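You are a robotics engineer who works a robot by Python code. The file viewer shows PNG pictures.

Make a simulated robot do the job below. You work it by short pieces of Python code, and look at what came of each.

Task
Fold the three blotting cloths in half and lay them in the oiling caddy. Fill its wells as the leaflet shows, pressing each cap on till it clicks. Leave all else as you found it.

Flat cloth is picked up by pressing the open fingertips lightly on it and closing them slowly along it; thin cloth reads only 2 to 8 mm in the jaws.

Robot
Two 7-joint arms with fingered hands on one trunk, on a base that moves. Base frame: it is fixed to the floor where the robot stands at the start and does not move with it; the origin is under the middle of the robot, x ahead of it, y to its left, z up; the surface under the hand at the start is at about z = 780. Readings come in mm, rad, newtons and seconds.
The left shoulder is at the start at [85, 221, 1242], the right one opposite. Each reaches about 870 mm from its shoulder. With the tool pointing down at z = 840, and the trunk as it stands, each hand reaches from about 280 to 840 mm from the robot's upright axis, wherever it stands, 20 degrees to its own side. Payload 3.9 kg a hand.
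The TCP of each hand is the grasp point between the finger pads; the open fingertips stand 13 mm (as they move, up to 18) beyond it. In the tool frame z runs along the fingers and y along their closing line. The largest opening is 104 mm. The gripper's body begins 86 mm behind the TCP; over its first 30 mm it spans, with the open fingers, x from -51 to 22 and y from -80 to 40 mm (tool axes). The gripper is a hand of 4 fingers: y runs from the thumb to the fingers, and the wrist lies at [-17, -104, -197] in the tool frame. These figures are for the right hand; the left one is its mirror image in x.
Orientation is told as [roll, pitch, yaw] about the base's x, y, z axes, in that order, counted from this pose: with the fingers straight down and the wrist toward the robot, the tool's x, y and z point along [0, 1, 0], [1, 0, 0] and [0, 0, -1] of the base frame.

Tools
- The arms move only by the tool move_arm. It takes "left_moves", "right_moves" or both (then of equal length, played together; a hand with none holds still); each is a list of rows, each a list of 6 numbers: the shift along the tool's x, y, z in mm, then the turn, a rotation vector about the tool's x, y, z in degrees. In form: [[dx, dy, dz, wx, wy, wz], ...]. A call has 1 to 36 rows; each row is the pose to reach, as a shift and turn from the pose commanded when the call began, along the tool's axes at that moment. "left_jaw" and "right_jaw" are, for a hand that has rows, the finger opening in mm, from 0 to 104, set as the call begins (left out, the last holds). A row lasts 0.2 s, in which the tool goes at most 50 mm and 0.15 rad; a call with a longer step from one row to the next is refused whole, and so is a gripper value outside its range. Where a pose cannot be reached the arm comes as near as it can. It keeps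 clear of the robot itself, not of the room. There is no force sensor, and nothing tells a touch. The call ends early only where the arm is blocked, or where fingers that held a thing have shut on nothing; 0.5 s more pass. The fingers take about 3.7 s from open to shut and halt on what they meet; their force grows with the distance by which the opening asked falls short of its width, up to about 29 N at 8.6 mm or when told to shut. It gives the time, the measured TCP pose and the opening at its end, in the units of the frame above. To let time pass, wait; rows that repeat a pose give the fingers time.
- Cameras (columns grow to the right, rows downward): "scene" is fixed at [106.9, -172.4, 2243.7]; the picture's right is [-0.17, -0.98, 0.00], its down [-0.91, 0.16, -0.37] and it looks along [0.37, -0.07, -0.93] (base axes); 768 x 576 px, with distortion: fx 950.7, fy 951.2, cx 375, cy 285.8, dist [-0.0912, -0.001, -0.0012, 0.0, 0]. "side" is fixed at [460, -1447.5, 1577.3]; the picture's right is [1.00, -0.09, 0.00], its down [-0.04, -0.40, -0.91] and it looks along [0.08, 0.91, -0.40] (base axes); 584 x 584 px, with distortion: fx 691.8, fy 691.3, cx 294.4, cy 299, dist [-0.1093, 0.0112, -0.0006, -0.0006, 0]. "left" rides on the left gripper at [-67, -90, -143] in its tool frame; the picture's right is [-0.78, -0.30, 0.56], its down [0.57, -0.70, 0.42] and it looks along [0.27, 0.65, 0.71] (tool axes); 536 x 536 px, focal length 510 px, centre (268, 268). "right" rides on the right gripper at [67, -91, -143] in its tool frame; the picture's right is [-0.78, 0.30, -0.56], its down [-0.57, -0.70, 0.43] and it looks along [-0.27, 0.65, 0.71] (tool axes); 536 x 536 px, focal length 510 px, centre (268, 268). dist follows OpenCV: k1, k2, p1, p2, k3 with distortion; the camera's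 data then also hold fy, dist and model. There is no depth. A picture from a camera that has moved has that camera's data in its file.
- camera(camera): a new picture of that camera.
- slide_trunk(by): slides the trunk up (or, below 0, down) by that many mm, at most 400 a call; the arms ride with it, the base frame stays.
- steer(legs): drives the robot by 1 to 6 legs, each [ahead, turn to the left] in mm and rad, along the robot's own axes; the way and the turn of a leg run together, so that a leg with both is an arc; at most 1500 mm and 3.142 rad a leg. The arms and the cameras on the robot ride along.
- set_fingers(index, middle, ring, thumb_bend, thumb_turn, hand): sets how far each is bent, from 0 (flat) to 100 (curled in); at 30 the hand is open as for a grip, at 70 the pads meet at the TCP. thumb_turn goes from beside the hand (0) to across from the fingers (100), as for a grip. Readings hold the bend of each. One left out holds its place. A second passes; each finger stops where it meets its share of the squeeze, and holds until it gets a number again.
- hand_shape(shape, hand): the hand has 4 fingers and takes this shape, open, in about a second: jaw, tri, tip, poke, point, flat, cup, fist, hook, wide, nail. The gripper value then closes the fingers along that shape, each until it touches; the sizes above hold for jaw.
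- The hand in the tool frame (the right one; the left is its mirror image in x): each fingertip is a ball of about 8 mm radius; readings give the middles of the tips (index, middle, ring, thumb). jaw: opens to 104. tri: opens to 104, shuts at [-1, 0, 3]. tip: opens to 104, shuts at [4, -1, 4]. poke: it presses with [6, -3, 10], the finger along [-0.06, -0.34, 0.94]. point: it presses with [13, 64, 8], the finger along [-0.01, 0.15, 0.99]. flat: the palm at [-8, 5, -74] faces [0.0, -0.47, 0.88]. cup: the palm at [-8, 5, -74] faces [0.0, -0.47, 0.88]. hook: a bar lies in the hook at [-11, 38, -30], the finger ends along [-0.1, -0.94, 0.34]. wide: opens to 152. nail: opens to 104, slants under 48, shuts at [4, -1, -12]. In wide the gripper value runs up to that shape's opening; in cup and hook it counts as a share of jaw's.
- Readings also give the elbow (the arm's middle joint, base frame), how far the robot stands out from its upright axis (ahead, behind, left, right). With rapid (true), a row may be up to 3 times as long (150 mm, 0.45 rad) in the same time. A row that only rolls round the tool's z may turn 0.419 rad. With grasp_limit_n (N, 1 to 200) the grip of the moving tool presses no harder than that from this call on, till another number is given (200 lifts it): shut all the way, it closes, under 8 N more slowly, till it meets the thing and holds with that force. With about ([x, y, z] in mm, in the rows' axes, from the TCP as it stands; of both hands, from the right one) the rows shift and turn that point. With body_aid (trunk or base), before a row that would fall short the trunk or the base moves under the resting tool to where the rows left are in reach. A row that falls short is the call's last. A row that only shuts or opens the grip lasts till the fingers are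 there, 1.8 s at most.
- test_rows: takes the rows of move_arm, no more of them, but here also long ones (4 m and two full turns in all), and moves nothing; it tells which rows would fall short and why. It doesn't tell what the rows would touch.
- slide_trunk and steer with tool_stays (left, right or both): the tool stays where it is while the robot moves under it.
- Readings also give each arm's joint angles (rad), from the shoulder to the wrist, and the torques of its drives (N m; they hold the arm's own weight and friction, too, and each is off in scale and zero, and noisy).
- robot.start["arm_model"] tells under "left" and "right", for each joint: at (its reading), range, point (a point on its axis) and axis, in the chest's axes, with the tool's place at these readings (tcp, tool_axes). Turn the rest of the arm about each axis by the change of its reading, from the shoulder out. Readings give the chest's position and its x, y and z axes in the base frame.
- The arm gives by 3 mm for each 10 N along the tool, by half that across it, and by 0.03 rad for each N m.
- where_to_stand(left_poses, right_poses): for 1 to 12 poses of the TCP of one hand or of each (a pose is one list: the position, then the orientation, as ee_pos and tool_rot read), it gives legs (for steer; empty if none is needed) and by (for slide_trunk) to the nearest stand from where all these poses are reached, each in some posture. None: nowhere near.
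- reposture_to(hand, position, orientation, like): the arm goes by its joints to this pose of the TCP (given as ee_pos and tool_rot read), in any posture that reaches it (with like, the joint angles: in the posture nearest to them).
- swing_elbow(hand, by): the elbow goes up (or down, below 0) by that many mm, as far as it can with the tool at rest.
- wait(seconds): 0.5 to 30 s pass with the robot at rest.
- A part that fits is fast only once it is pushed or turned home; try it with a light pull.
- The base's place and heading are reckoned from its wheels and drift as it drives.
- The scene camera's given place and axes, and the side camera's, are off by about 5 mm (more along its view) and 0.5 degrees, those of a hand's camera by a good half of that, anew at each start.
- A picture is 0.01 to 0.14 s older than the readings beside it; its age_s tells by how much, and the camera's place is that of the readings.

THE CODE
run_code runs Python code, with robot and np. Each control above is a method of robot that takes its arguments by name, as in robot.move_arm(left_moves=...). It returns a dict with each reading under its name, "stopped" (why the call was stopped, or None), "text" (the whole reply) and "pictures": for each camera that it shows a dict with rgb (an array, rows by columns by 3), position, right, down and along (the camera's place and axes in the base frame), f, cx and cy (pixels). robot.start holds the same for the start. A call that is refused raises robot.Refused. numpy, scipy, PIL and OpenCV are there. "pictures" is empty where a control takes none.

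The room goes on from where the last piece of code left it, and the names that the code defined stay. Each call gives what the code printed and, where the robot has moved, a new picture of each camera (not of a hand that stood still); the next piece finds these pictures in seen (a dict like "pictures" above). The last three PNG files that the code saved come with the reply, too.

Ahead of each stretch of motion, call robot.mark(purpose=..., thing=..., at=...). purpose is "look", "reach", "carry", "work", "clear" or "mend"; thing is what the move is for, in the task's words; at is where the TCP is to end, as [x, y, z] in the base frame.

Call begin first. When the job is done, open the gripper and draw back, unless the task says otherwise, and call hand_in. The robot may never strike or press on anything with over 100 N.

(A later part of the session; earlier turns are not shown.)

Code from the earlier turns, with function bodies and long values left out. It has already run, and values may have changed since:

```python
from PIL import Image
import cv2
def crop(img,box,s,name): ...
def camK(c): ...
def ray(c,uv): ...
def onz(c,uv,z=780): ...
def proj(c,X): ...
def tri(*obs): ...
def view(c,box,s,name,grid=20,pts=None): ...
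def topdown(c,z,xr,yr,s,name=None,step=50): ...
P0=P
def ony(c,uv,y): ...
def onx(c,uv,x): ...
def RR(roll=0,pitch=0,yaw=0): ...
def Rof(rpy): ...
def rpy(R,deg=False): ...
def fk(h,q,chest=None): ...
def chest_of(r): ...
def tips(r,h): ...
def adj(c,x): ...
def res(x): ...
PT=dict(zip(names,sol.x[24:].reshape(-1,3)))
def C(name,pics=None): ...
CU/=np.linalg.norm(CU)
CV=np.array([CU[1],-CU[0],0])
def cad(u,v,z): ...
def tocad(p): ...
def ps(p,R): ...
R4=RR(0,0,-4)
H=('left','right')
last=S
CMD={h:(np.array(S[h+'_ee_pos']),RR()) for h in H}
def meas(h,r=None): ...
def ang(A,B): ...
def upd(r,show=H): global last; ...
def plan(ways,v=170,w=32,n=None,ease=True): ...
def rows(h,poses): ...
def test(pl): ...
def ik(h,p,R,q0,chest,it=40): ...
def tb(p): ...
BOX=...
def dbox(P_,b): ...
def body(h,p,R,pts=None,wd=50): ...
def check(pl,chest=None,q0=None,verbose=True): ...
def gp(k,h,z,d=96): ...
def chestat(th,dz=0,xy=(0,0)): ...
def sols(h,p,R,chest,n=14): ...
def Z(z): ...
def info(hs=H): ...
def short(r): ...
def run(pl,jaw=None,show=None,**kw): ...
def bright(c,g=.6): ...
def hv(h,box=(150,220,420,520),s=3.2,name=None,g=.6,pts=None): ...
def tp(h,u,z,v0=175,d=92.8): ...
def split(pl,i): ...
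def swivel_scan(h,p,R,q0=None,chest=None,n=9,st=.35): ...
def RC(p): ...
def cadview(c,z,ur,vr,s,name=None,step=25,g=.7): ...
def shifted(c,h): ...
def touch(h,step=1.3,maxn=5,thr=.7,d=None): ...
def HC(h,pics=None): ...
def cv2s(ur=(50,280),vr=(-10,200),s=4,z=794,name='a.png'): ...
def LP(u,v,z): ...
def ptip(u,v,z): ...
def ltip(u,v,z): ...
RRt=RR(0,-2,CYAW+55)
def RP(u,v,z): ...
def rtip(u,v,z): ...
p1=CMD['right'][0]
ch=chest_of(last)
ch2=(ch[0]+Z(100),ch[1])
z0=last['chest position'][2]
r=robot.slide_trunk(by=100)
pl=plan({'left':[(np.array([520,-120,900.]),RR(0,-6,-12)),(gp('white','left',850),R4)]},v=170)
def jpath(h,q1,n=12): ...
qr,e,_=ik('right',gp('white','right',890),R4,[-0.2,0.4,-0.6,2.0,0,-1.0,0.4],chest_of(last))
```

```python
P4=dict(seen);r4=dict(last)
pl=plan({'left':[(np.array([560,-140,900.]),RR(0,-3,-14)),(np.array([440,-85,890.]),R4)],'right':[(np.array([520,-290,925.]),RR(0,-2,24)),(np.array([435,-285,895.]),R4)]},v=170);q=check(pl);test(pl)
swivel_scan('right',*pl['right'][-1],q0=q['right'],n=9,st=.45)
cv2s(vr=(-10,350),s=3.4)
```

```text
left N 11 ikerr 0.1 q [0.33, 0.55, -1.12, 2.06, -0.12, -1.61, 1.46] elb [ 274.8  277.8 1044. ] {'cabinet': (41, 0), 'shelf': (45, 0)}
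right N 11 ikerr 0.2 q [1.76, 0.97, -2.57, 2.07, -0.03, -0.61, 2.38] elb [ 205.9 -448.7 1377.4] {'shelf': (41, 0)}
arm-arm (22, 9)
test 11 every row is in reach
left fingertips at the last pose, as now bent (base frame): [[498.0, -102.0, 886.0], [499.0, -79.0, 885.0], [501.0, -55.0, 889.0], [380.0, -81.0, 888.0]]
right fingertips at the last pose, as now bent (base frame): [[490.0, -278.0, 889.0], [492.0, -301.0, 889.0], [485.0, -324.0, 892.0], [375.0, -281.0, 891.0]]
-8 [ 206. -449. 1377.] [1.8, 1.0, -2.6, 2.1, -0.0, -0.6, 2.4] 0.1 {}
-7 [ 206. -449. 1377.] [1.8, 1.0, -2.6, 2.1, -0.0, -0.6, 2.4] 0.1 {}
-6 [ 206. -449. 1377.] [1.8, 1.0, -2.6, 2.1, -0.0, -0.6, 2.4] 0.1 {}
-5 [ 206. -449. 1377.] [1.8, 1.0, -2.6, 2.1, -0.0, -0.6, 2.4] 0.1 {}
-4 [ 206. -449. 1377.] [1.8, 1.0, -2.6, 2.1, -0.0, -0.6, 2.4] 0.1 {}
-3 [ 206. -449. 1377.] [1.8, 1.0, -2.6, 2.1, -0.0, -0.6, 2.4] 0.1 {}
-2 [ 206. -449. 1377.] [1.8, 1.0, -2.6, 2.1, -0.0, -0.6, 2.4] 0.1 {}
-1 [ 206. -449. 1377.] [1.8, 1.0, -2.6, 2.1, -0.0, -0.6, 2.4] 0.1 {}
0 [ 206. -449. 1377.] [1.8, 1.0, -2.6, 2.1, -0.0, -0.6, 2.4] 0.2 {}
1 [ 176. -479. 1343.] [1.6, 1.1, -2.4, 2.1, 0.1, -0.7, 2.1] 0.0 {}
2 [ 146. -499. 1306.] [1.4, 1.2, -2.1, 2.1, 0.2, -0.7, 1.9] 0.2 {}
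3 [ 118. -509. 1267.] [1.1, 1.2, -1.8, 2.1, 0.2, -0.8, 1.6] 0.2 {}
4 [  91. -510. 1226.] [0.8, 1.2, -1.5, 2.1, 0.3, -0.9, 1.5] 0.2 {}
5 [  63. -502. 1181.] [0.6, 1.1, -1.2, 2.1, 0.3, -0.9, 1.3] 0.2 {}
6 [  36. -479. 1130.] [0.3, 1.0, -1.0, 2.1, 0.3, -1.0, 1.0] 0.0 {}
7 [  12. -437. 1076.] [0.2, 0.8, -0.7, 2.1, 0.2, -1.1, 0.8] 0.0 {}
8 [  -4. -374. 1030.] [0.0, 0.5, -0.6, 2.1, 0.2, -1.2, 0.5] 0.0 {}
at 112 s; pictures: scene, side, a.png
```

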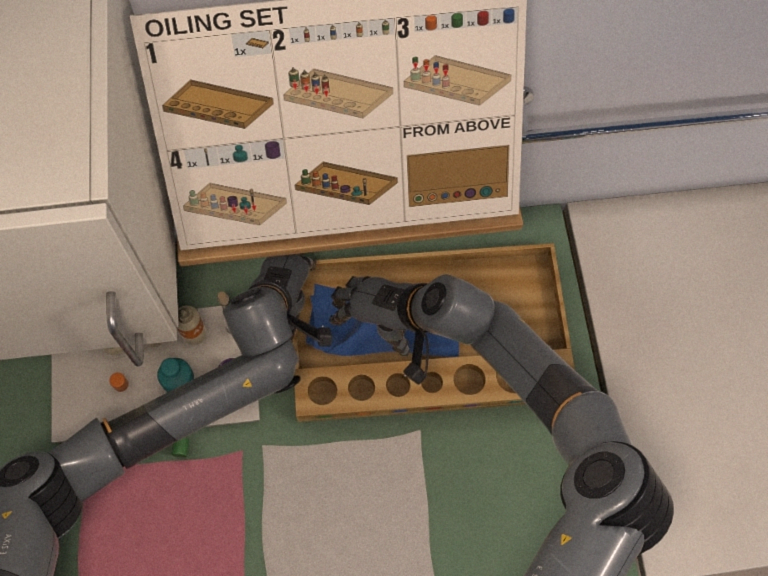

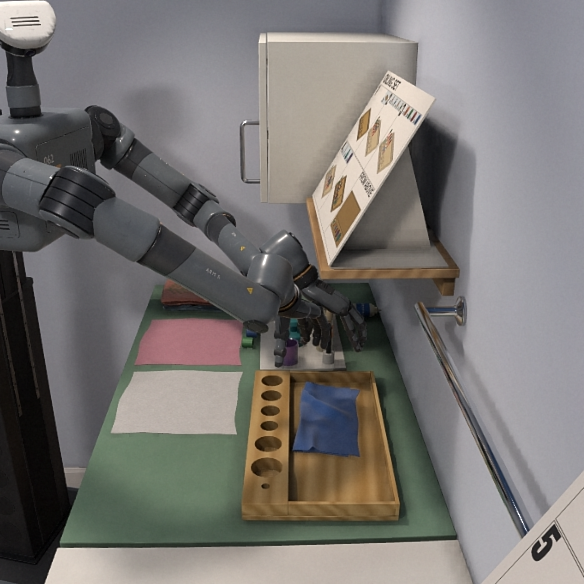

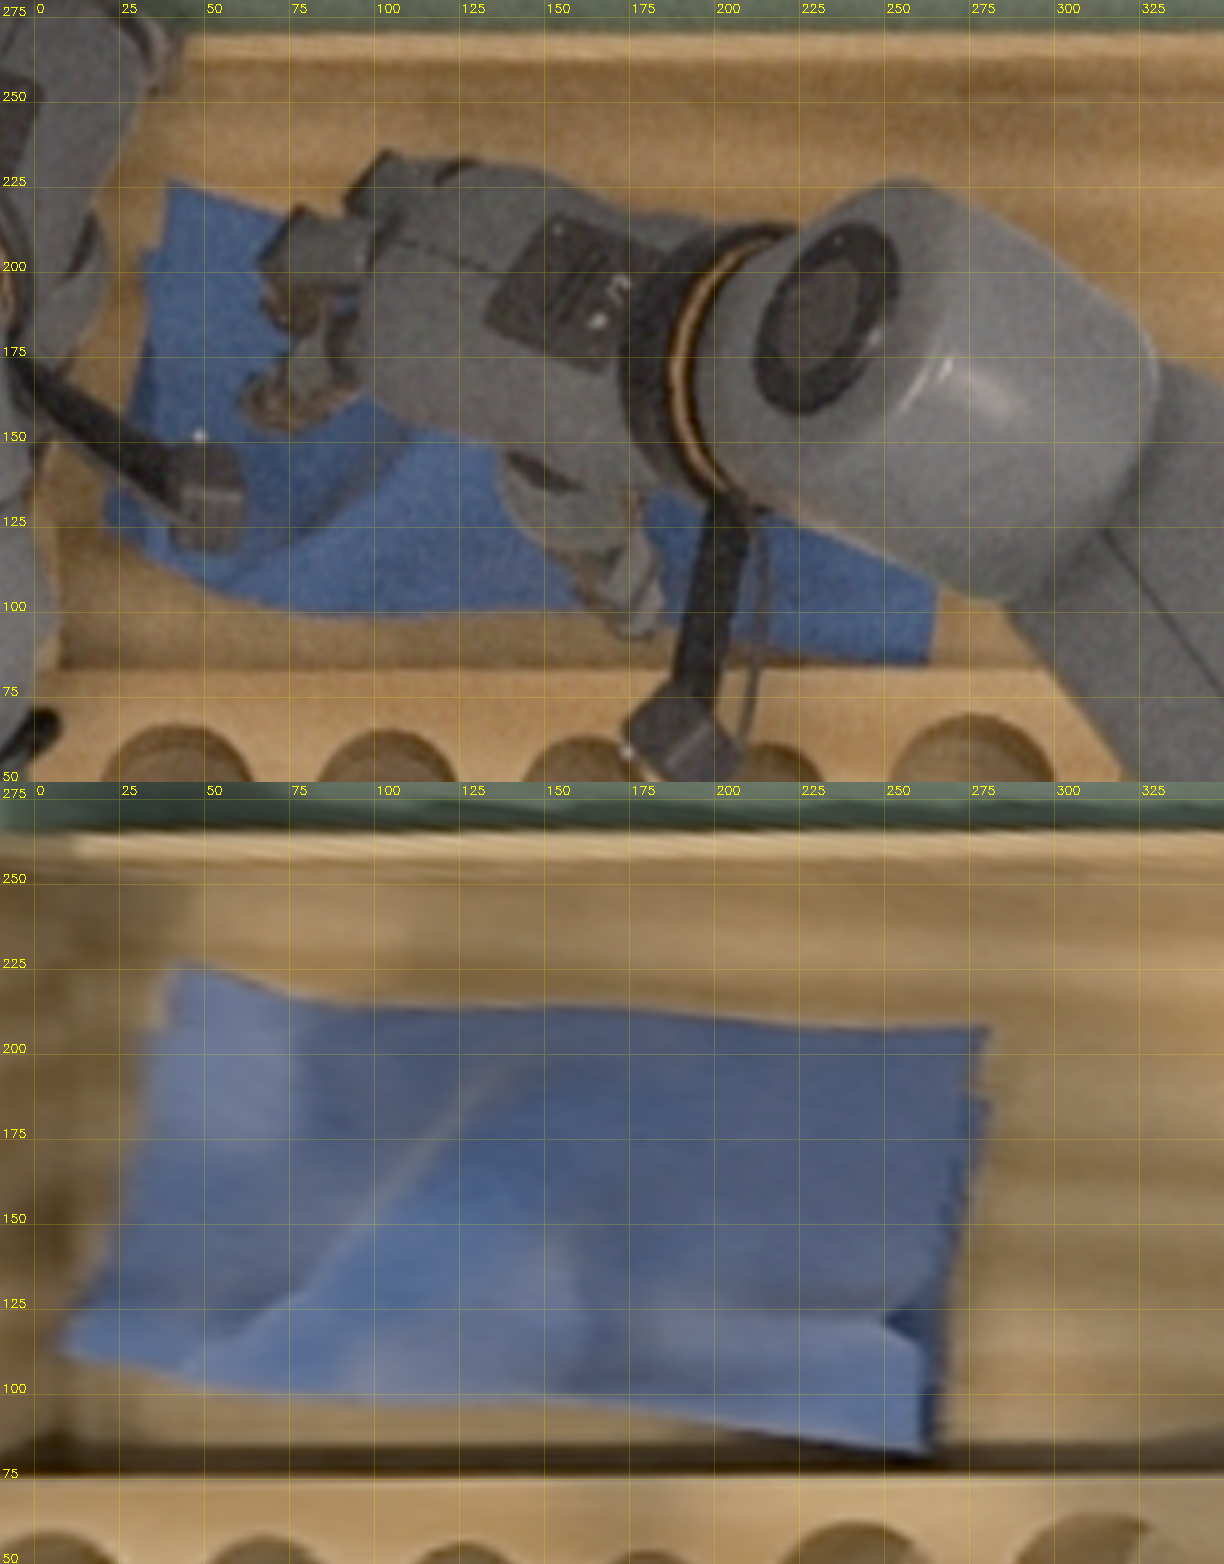

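```python
robot.mark(purpose='reach',thing='white blotting cloth',at=[float(a) for a in gp('white','right',797)])
pl=plan({'left':[(np.array([560,-140,900.]),RR(0,-3,-14)),(np.array([420,-82,880.]),R4)],'right':[(np.array([520,-290,925.]),RR(0,-2,24)),(np.array([415,-280,885.]),R4)]},v=170)
r=run(pl,jaw=88);print(r['left_joint angles'],r['right_joint angles'])
r=upd(robot.swing_elbow(hand='right',by=float(1060-r['right_elbow'][2])));print(r['left_joint angles'],r['right_joint angles'])
```

```text
t=115.0 left [419.7 -82.1 879.2] [-0.2 -0.1 -4.3] w 87.7 err [-0.3 -0.1 -0.8] 0.36 elb [263.9, 284.0, 1040.9]
t=115.0 right [ 414.3 -280.7  883.1] [ 0.2  0.  -4. ] w 90.5 err [-0.7 -0.7 -1.9] 0.23 elb [181.0, -475.0, 1343.9]
[0.295, 0.56, -1.161, 2.075, -0.166, -1.597, 1.497] [1.595, 1.079, -2.429, 2.115, -0.028, -0.693, 2.213]
t=117.6 left [419.8 -81.6 879.2] [-0.2 -0.1 -4.3] w 87.7 err [-0.2  0.4 -0.8] 0.36 elb [263.9, 284.0, 1040.9]
t=117.6 right [ 414.1 -280.8  883.4] [-0.1  0.3 -3.8] w 90.5 err [-0.9 -0.8 -1.6] 0.38 elb [-15.1, -414.1, 1057.0]
[0.295, 0.56, -1.159, 2.075, -0.164, -1.599, 1.496] [0.042, 0.724, -0.681, 2.131, 0.168, -1.136, 0.716]
at 118 s; pictures: scene, right, left, side
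```

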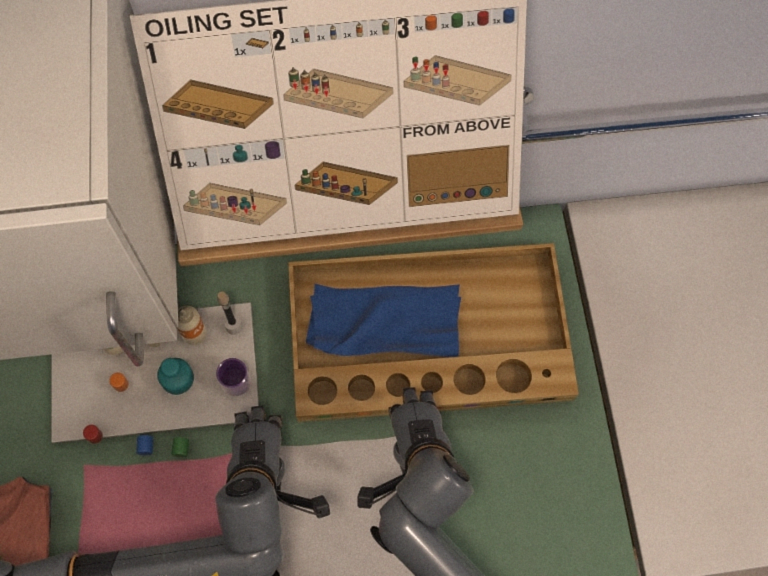

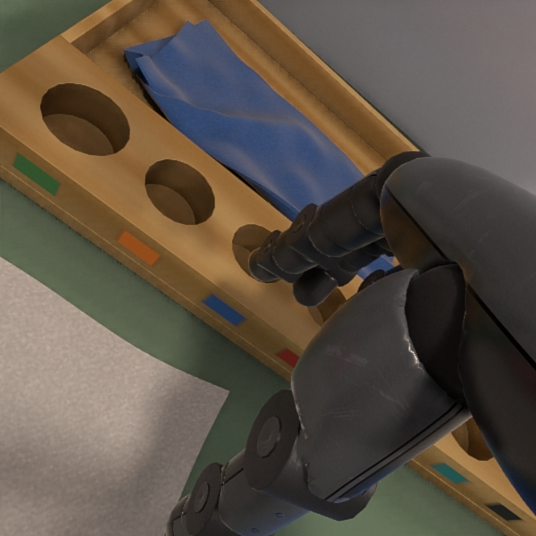

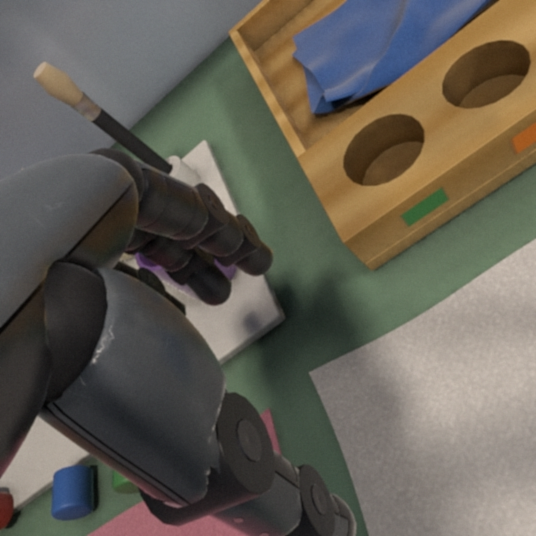

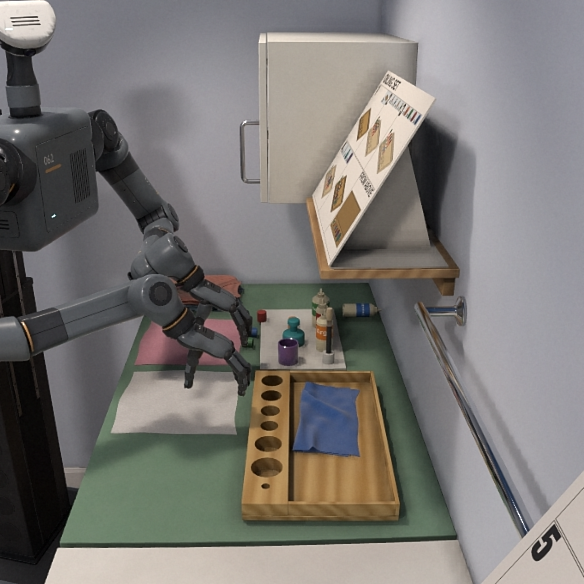

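```python
P5=dict(seen);r5=dict(last)
print('L corner',onz(HC('left'),(309.5,372),780),'world',PT['white_FL'])
print('R corner',onz(HC('right'),(229,389.5),783.5),'world',onz(C('scene',P0),(421,430.5),781))
print('L green well',onz(HC('left'),(384.5,150),815),PT['w_green'],'R',onz(HC('right'),(85.5,119.5),818),onz(HC('right'),(180,192),818),PT['w_orange'])
cv2s(vr=(-10,350),s=3.4)
a=topdown(HC('left'),780,(250,520),(-330,0),2.2);b=topdown(HC('right'),783.5,(250,520),(-330,0),2.2)
Image.fromarray(np.hstack([a,b])).save('b.png')
view(bright(seen['right']),(100,0,330,230),4,'c.png',20)
```

```text
L corner [464.3 -65.6 780. ] world [469.8 -56.8 780.8]
R corner [ 451.2 -315.8  783.5] world [ 450.2 -305.4  781. ]
L green well [ 524.3 -171.8  815. ] [ 531.2 -162.6  816.8] R [ 527.7 -175.8  818. ] [ 522.7 -235.9  818. ] [ 525.6 -223.   816. ]
at 118 s; pictures: a.png, b.png, c.png
```

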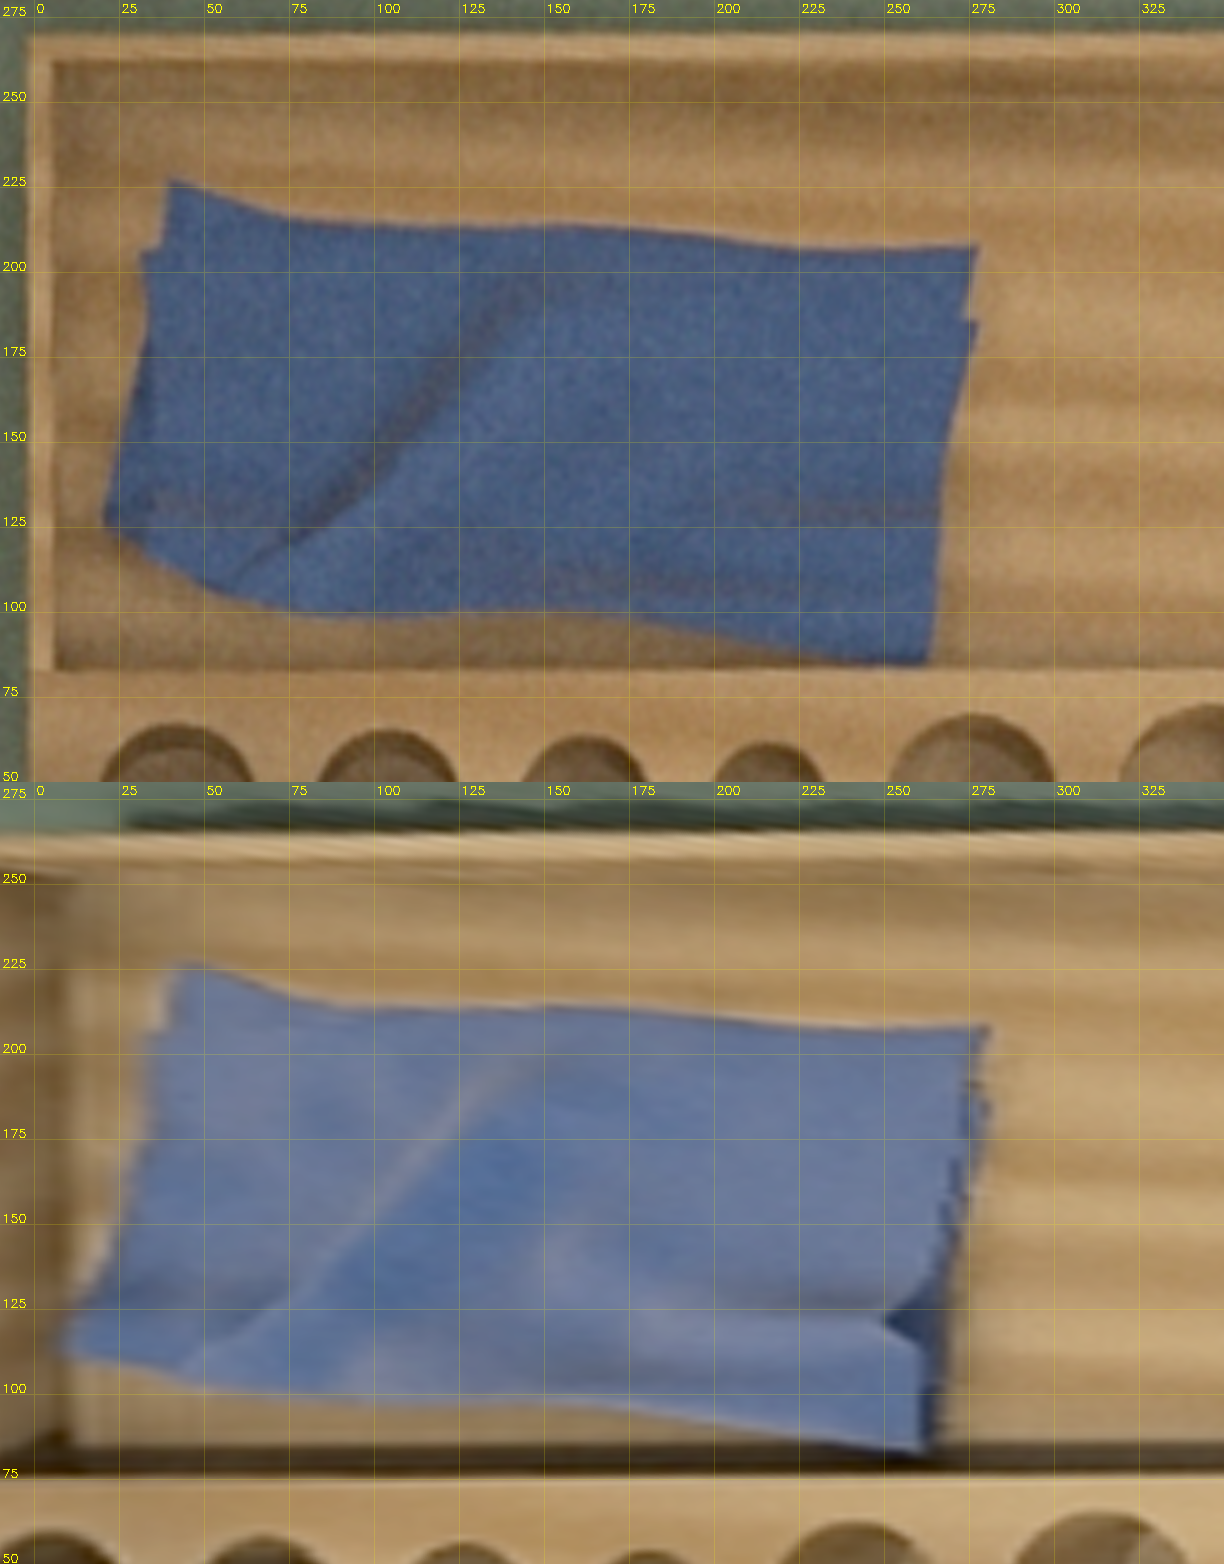

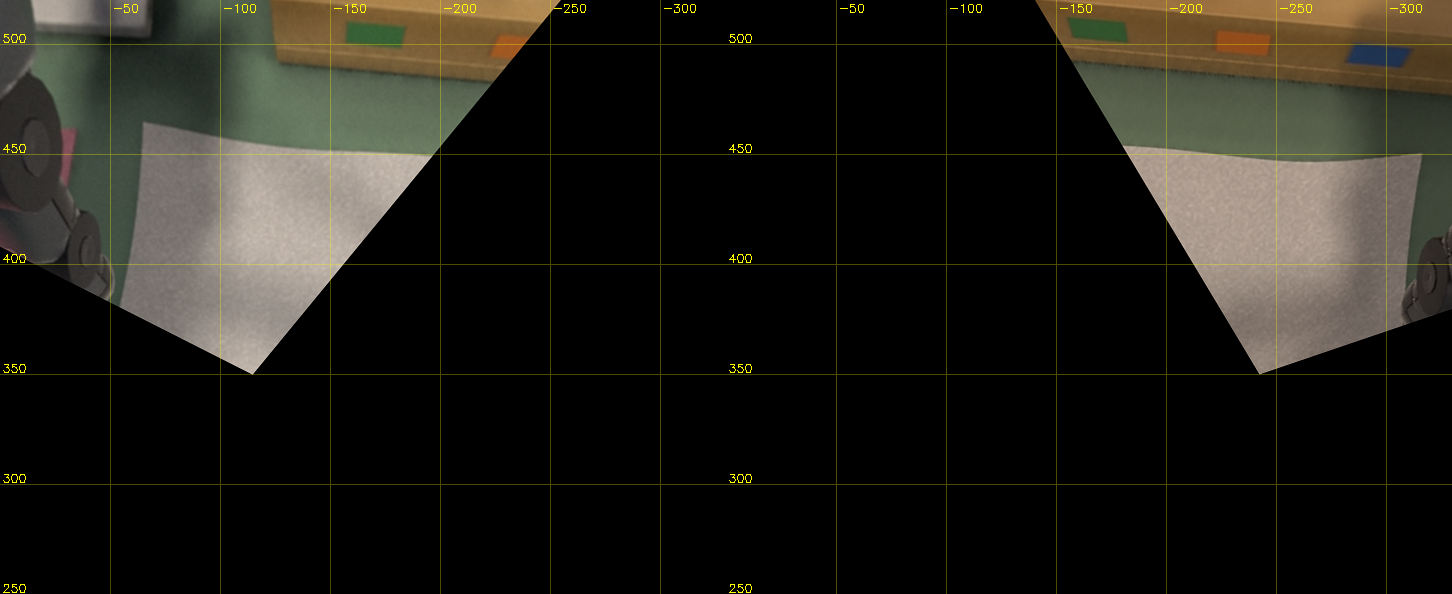

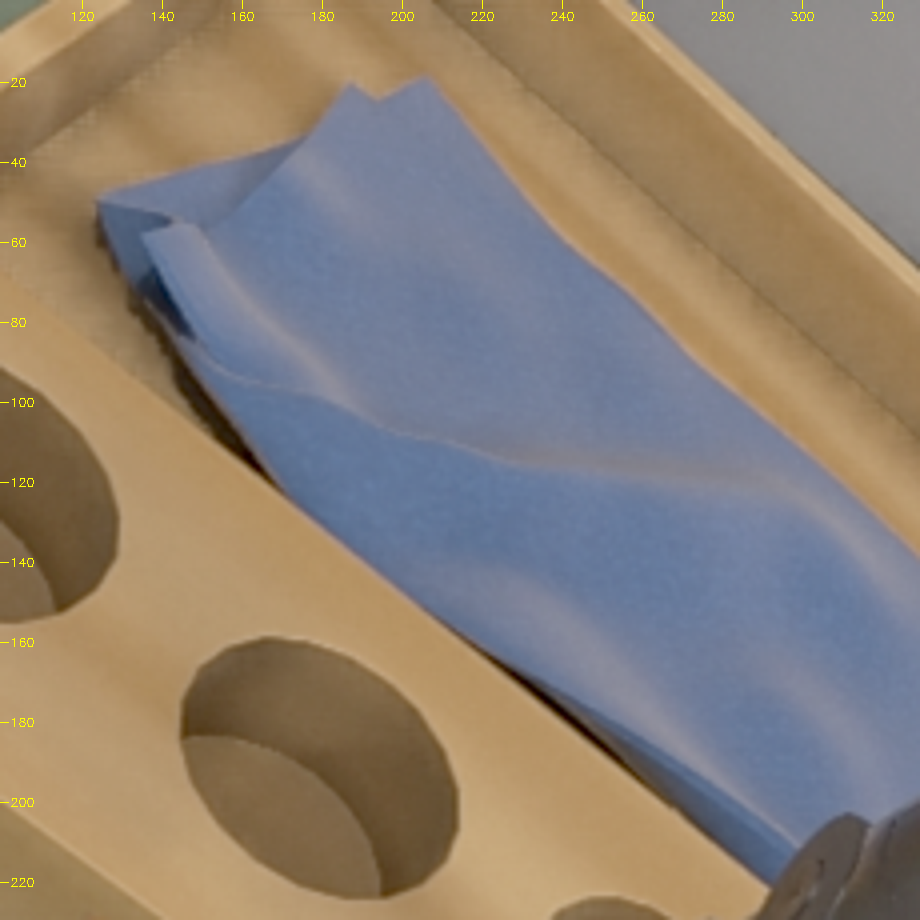

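```python
def touch2(step=1.4,maxn=7,want=1.0,hs=H):
    e0={h:(meas(h)[0]-CMD[h][0])[2] for h in hs};give={h:0 for h in hs}
    for i in range(maxn):
        act=[h for h in hs if give[h]<want-.25]
        if not act: break
        r=run({h:[(CMD[h][0]-Z(step if give[h]<.35 else want-give[h]+.2),CMD[h][1])] for h in act},show=[])
        for h in hs: give[h]=(meas(h)[0]-CMD[h][0])[2]-e0[h]
        print({h:(meas(h)[0][2],round(give[h],1)) for h in hs})
    return give
G={'left':np.array([336.5,-86,0]),'right':np.array([326.5,-277.5,0])}
pl=plan({'left':[(G['left']+[6,0,830],R4),(G['left']+Z(797),R4)],'right':[(G['right']+[6,0,833],R4),(G['right']+Z(801),R4)]},v=120);check(pl);test(pl)
r=run(pl);info()
touch2();info()
```

```text
left N 8 ikerr 0.1 q [0.18, 0.5, -1.37, 1.92, -0.37, -1.52, 1.69] elb [ 223.5  282.5 1022.9] {}
right N 8 ikerr 0.2 q [-0.27, 0.76, -0.72, 2.1, -0.09, -0.86, 0.78] elb [-102.6 -392.3 1065. ] {}
arm-arm (13, 4)
test 8 every row is in reach
left fingertips at the last pose, as now bent (base frame): [[386.0, -102.0, 792.0], [388.0, -79.0, 792.0], [390.0, -56.0, 796.0], [284.0, -83.0, 793.0]]
right fingertips at the last pose, as now bent (base frame): [[376.0, -271.0, 794.0], [377.0, -293.0, 795.0], [375.0, -316.0, 799.0], [273.0, -274.0, 796.0]]
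t=119.5 left [336.4 -86.1 796.2] [-0.2  0.  -4.2] w 87.7 err [-0.1 -0.1 -0.8] 0.25 elb [219.9, 282.8, 1022.1]
t=119.5 right [ 325.7 -278.3  798.7] [-0.2  0.3 -3.8] w 90.5 err [-0.8 -0.8 -2.3] 0.4 elb [-102.1, -392.1, 1064.1]
left [[-12.6, 50.8, 3.7], [11.7, 51.4, 3.9], [33.9, 52.0, -0.3], [0.6, -51.2, 2.5]] [36.0, 36.0, 36.0, 37.0, 98.0] tq [4.99, -3.35, 2.19, 7.85, -1.48, 0.09, 0.07]
right [[10.7, 49.8, 4.8], [-12.1, 51.8, 3.0], [-33.7, 51.9, 0.1], [-0.2, -53.9, 2.6]] [35.0, 36.0, 36.0, 36.0, 98.0] tq [6.1, 3.01, 3.98, 8.63, -0.8, 0.37, 0.14]
{'left': (np.float64(795.7), np.float64(0.9)), 'right': (np.float64(797.7), np.float64(0.4))}
{'left': (np.float64(795.7), np.float64(0.9)), 'right': (np.float64(797.7), np.float64(1.2))}
left [[-12.6, 50.8, 3.7], [10.7, 51.6, 3.8], [33.9, 52.0, -0.3], [0.6, -51.2, 2.5]] [36.0, 36.0, 36.0, 37.0, 98.0] tq [4.94, -2.72, 2.27, 7.48, -1.16, -0.01, -0.04]
right [[10.7, 49.8, 4.8], [-12.1, 51.8, 3.0], [-33.7, 51.9, 0.1], [-0.2, -53.9, 2.6]] [35.0, 36.0, 36.0, 36.0, 98.0] tq [5.45, 3.02, 4.25, 8.81, -0.83, 0.37, 0.16]
at 120 s; pictures: scene, right, left, side
```

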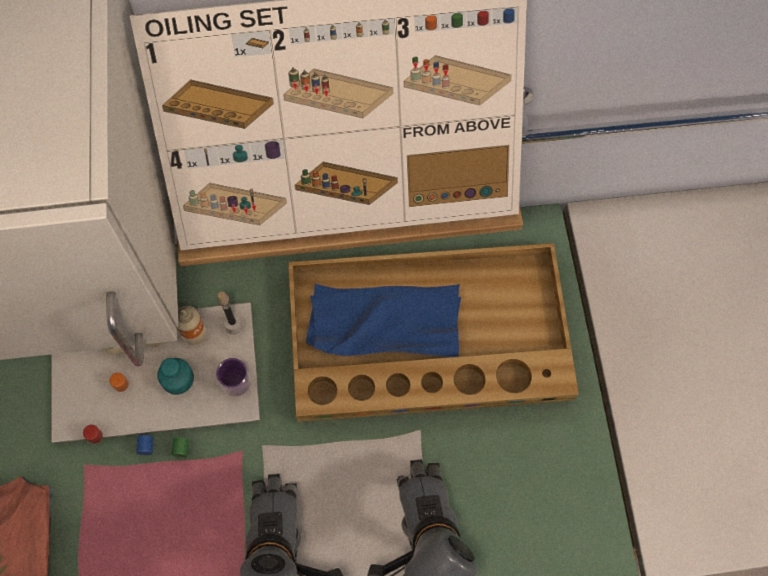

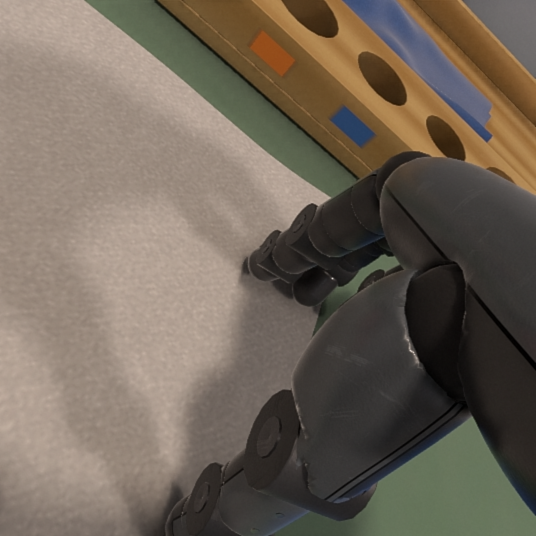

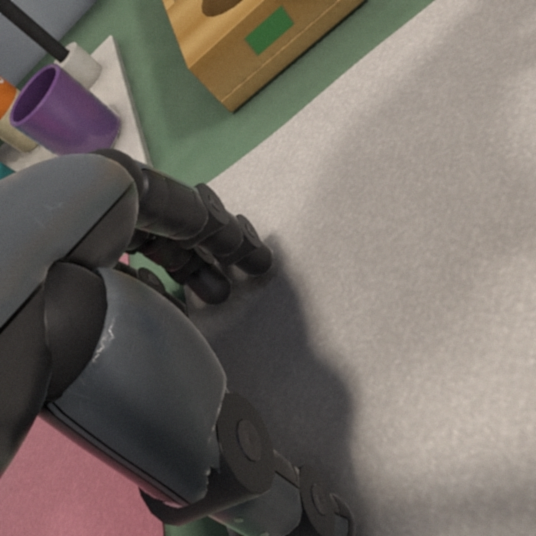

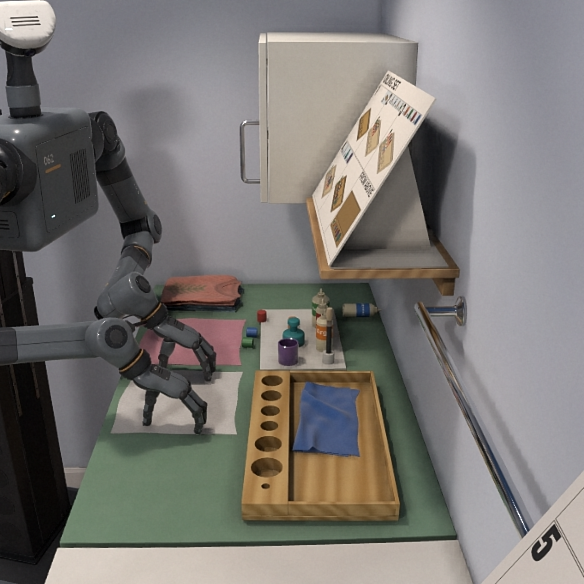

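```python
robot.mark(purpose='work',thing='white blotting cloth (pinch its middle line and lift to fold it)',at=[float(a) for a in G['right']+Z(910)])
RG={'left':RR(0,-.9,-4),'right':RR(0,-1.4,-4)}
r=run({'left':[(CMD['left'][0]-Z(1.8),RG['left'])]*2,'right':[(CMD['right'][0]-Z(2.2),RG['right'])]*2});info()
r=run({h:[CMD[h]]*4 for h in H},jaw=44,grasp_limit_n=7);info()
```

```text
t=121.2 left [336.  -86.4 795.5] [ 0.2 -0.7 -4.1] w 88.3 err [-0.5 -0.4  1.7] 0.28 elb [219.0, 280.9, 1021.0]
t=121.2 right [ 325.7 -277.9  794.9] [ 0.1 -1.2 -3.8] w 90.5 err [-0.8 -0.4 -1.7] 0.32 elb [-108.0, -386.9, 1063.0]
left [[-12.6, 50.8, 3.7], [10.7, 51.6, 3.8], [33.9, 52.0, -0.3], [0.6, -51.2, 2.5]] [36.0, 36.0, 36.0, 36.0, 98.0] tq [4.04, -3.02, 1.45, 6.55, -0.41, 0.22, -0.17]
right [[10.7, 49.8, 4.8], [-12.1, 51.8, 3.0], [-33.7, 51.9, 0.1], [-0.2, -53.9, 2.6]] [35.0, 36.0, 36.0, 36.0, 98.0] tq [5.7, 3.66, 3.65, 8.75, -0.76, 0.29, 0.09]
STOPPED: stopped in row 1 (right hand): the held thing left the tool; the commanded pose is now the measured one
t=123.3 left [334.7 -87.3 795.6] [ 0.1 -0.1 -4.2] w 35.6 err [-1.8 -1.3  1.8] 0.83 elb [219.0, 280.9, 1021.0]
t=123.3 right [ 326.2 -278.1  794.8] [ 0.1 -1.2 -3.8] w 35.0 err [-0.3 -0.6 -1.8] 0.32 elb [-107.8, -388.1, 1063.1]
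[]
Traceback (most recent call last):
  File "code73", line 5, in <module>
    r=run({h:[CMD[h]]*4 for h in H},jaw=44,grasp_limit_n=7);info()
  File "code17", line 17, in run
    raise RuntimeError('move ended early')
RuntimeError: move ended early
at 124 s; pictures: scene, right, left, side
```

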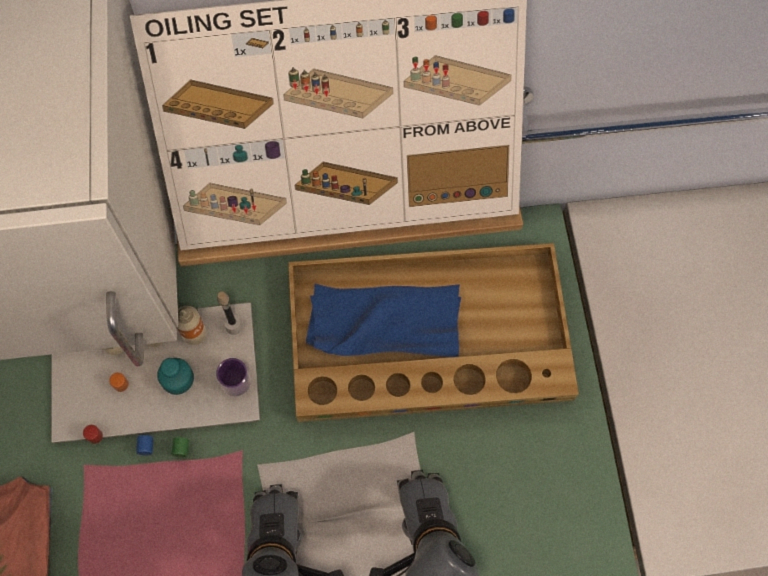

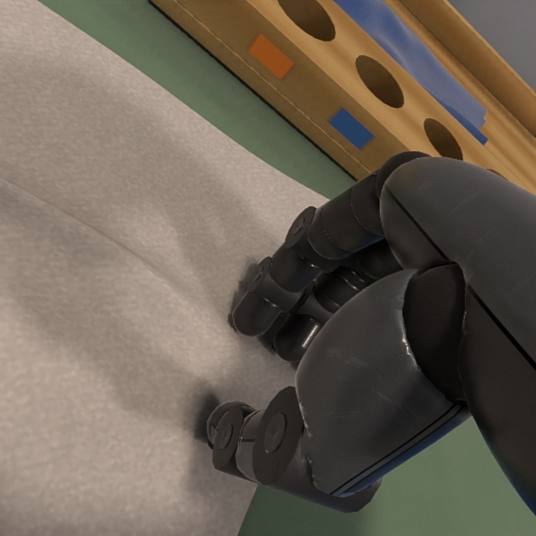

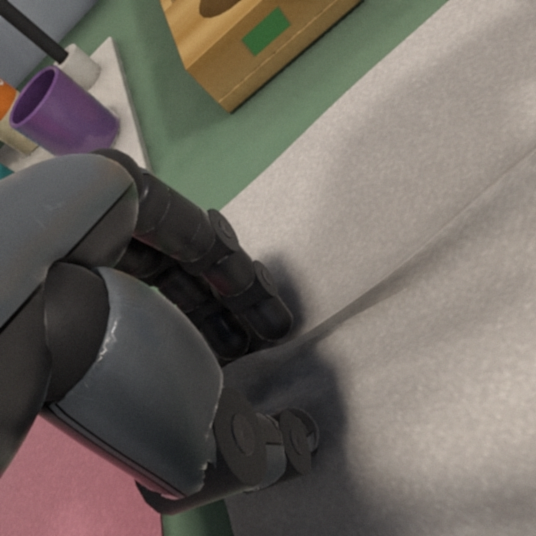

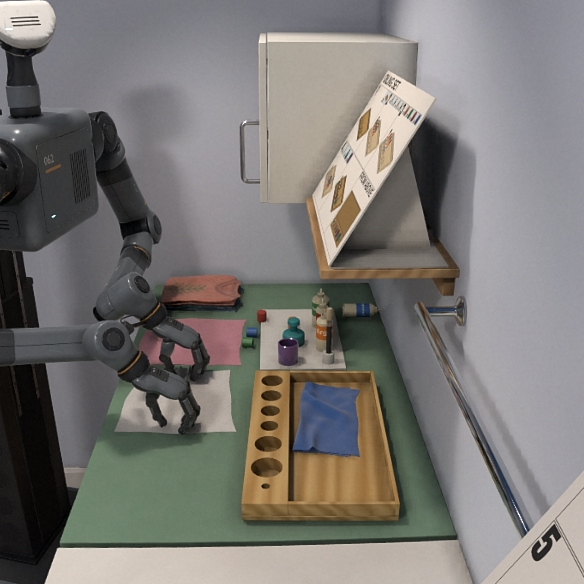

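```python
def tv(xr=(170,490),yr=(-340,0),s=2.3,name='a.png'):
    a=topdown(C('side'),781,xr,yr,s,step=25);b=topdown(C('scene'),781,xr,yr,s,step=25)
    Image.fromarray(np.hstack([b,a])).save(name)
tv();view(bright(seen['side'],.8),(100,330,260,450),7,'b.png',10)
```

```text
at 124 s; pictures: a.png, b.png
```

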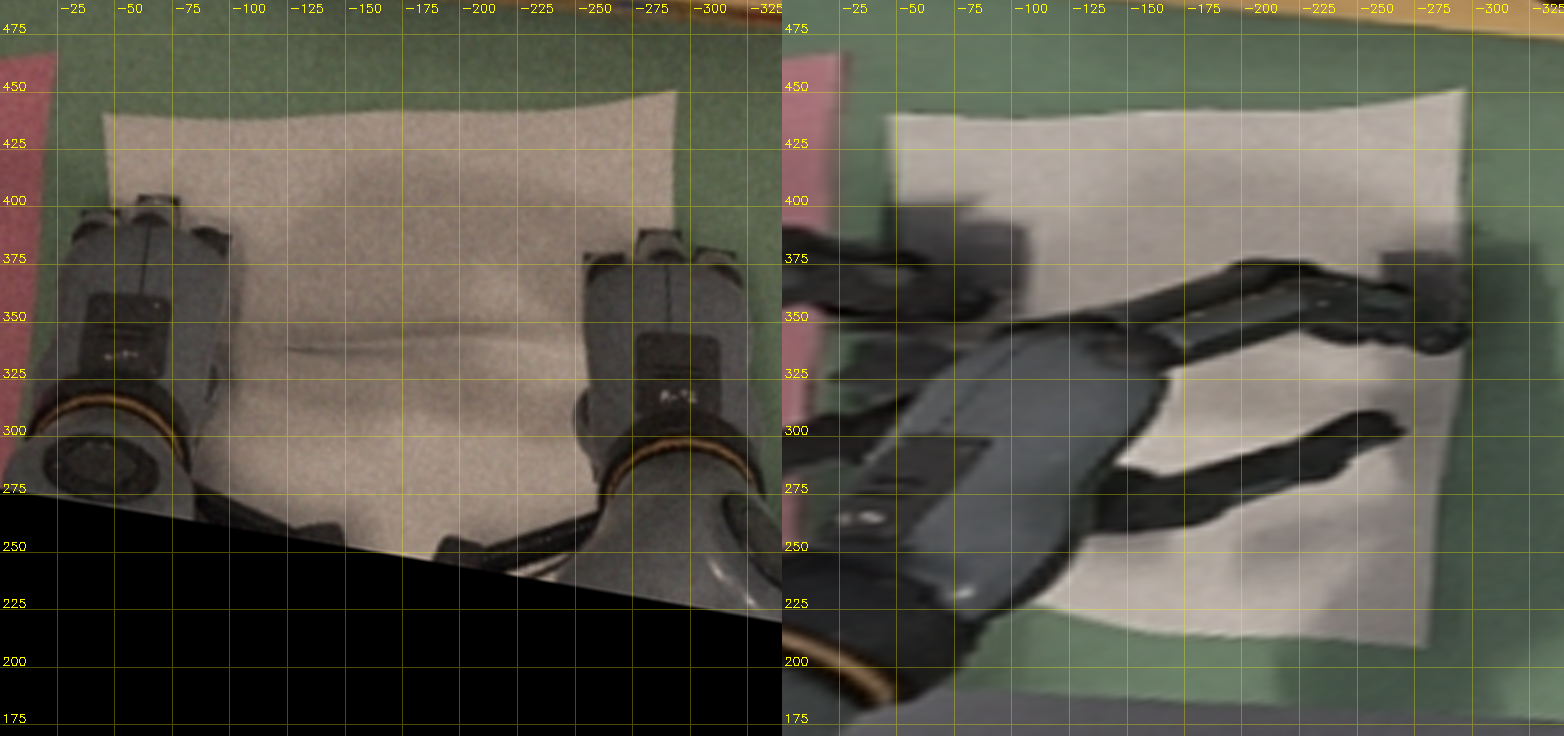

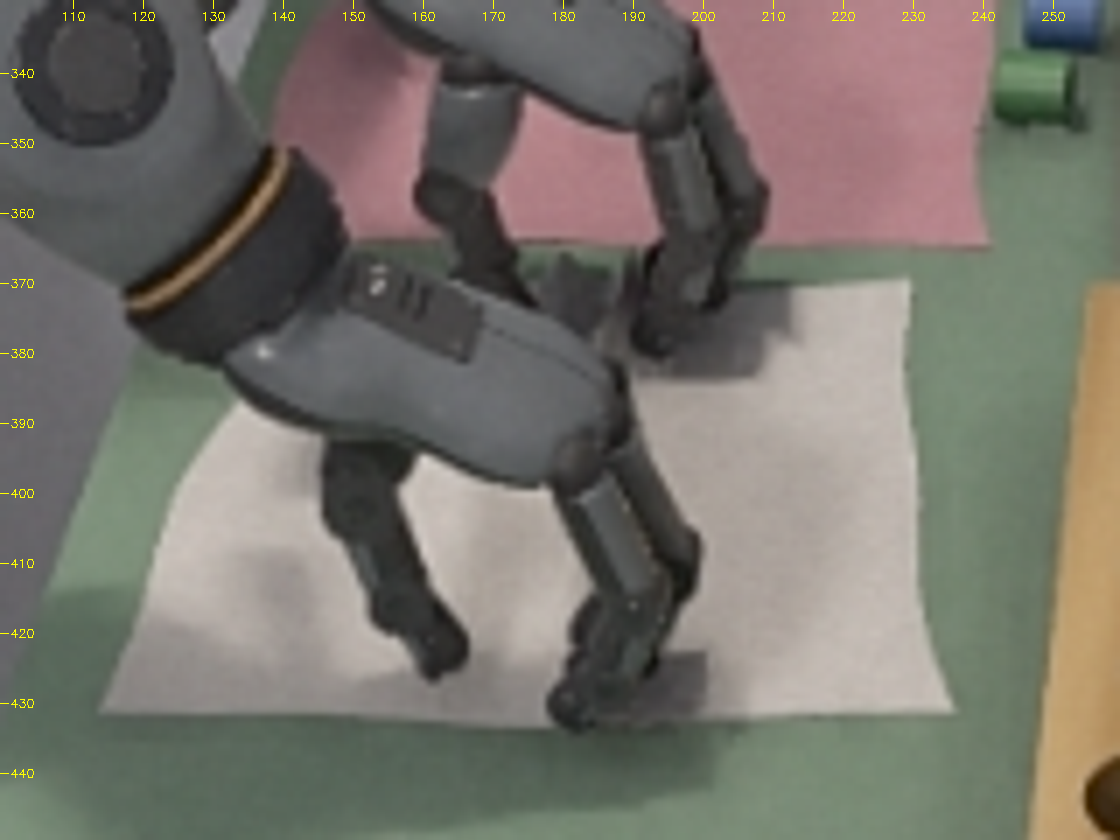

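```python
robot.mark(purpose='mend',thing='white blotting cloth (set the right fingertips down properly)',at=[327,-278,792])
pR=np.array([327,-277.5,0.])
r=run({'right':[(pR+Z(798),RG['right'])]*8+[(pR+Z(795),RG['right']),(pR+Z(794),RG['right'])]},jaw=88,grasp_limit_n=200);info(['right'])
e0=(meas('right')[0]-CMD['right'][0])[2]
for i in range(5):
    r=run({'right':[(CMD['right'][0]-Z(1.6),RG['right'])]},show=[]);g=(meas('right')[0]-CMD['right'][0])[2]-e0
    print(meas('right')[0],rpy(meas('right')[1],True),round(g,1),r['right_joint torques'])
    if g>1.7: break
info()
```

```text
t=126.7 right [ 326.4 -277.2  794.7] [ 0.1 -1.2 -3.8] w 88.3 err [-0.6  0.3  0.7] 0.32 elb [-107.0, -387.0, 1062.9]
right [[11.1, 50.2, 3.7], [-10.7, 50.9, 4.1], [-33.7, 50.8, 1.7], [-0.3, -52.5, 2.4]] [36.0, 36.0, 37.0, 37.0, 98.0] tq [4.61, 3.44, 3.72, 8.54, -0.76, 0.31, 0.1]
[ 326.7 -277.2  794.1] [ 0.1 -1.2 -3.8] 1.0 [4.32, 2.73, 3.05, 6.61, -0.61, 0.31, 0.1]
[ 327.3 -277.   793.5] [-0.  -1.1 -3.8] 2.0 [3.79, 3.72, 2.54, 6.61, -0.37, 0.1, 0.04]
left [[-7.7, 14.0, 2.9], [10.4, 17.1, 3.6], [29.3, 9.8, -0.1], [-0.2, -23.2, 3.1]] [66.0, 64.0, 69.0, 60.0, 100.0] tq [4.97, -3.01, 2.29, 7.79, -1.15, -0.13, -0.09]
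right [[11.1, 50.2, 3.7], [-12.1, 50.7, 2.9], [-33.7, 50.8, 1.7], [-0.3, -52.5, 2.4]] [36.0, 37.0, 37.0, 37.0, 98.0] tq [3.79, 3.72, 2.54, 6.61, -0.37, 0.1, 0.04]
at 128 s; pictures: scene, right, left, side
```

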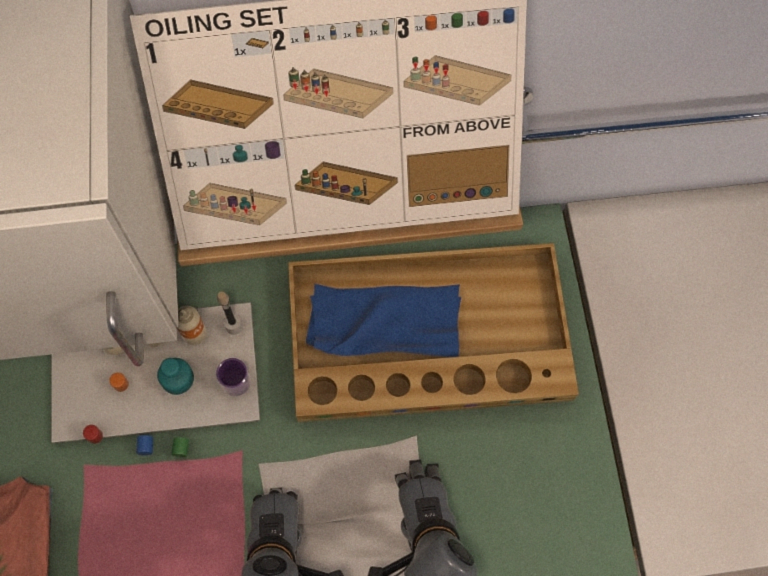

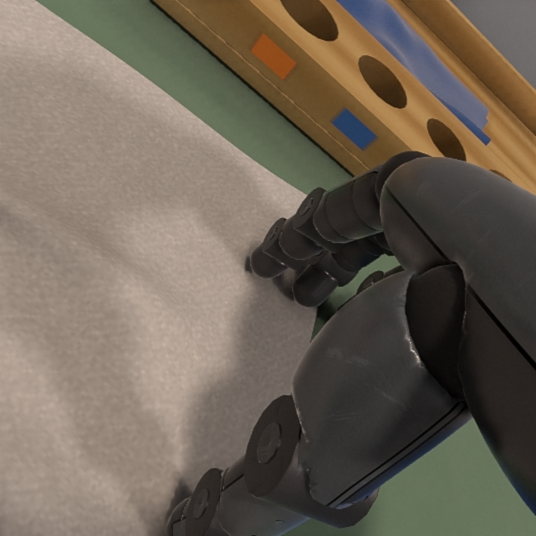

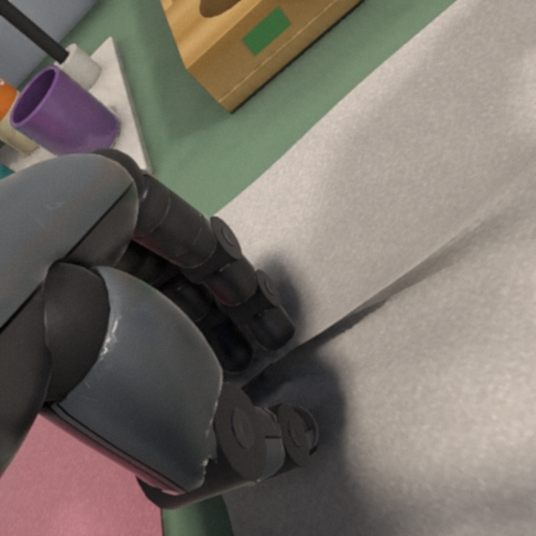

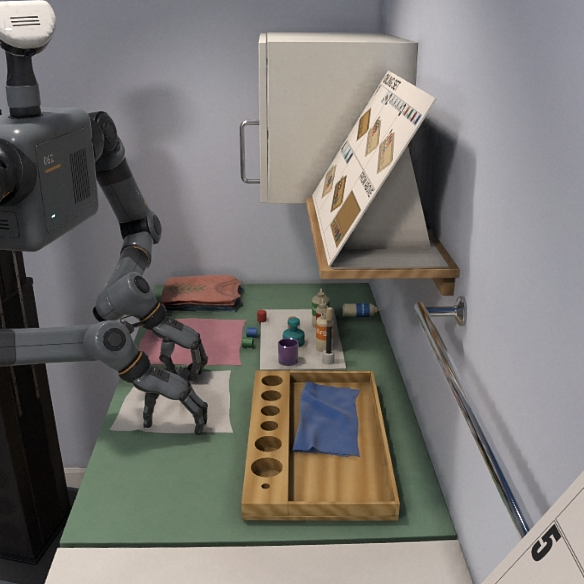

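```python
def edge_x(c,y,col,xr=(170,500)):
    xs=np.arange(xr[0],xr[1],.5);uv=proj(c,np.c_[xs,np.full_like(xs,y),np.full_like(xs,781)]).astype(np.float32)
    px=cv2.remap(cv2.GaussianBlur(c['rgb'],(3,3),0),uv[None,:,0],uv[None,:,1],cv2.INTER_LINEAR)[0].astype(float)
    m=(px[:,0]>px[:,1]*.98)&(px.sum(1)>(300 if col=='white' else 200))
    if col=='pink': m&=px[:,0]>px[:,1]*1.15
    i=np.where(m)[0];return (xs[i[0]],xs[i[-1]]) if len(i) else None
for y in(-255,-270): print(y,edge_x(C('side'),y,'white',(195,470)),edge_x(C('side',P0),y,'white',(195,470)))
try: r=run({'right':[CMD['right']]*3},jaw=50,grasp_limit_n=7)
except RuntimeError: pass
info()
```

```text
-255 (np.float64(202.5), np.float64(438.5)) (np.float64(204.5), np.float64(448.5))
-270 (np.float64(201.5), np.float64(440.5)) (np.float64(203.5), np.float64(449.5))
t=129.4 right [ 325.  -276.5  794.1] [ 0.1 -0.7 -3.8] w 53.3 err [-2.   1.   3.3] 0.75 elb [-106.1, -386.8, 1062.2]
left [[-7.7, 14.0, 2.9], [11.2, 16.7, 3.9], [29.3, 9.8, -0.1], [-0.2, -23.2, 3.1]] [66.0, 63.0, 69.0, 60.0, 100.0] tq [5.37, -3.29, 2.25, 8.23, -1.22, -0.11, -0.02]
right [[10.0, 29.2, 3.8], [-11.3, 34.0, 4.3], [-32.4, 30.1, 1.0], [-1.0, -39.9, 2.6]] [54.0, 50.0, 53.0, 48.0, 100.0] tq [6.01, 3.43, 3.97, 5.85, -0.67, 0.47, 0.06]
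at 130 s; pictures: scene, right, left, side
```

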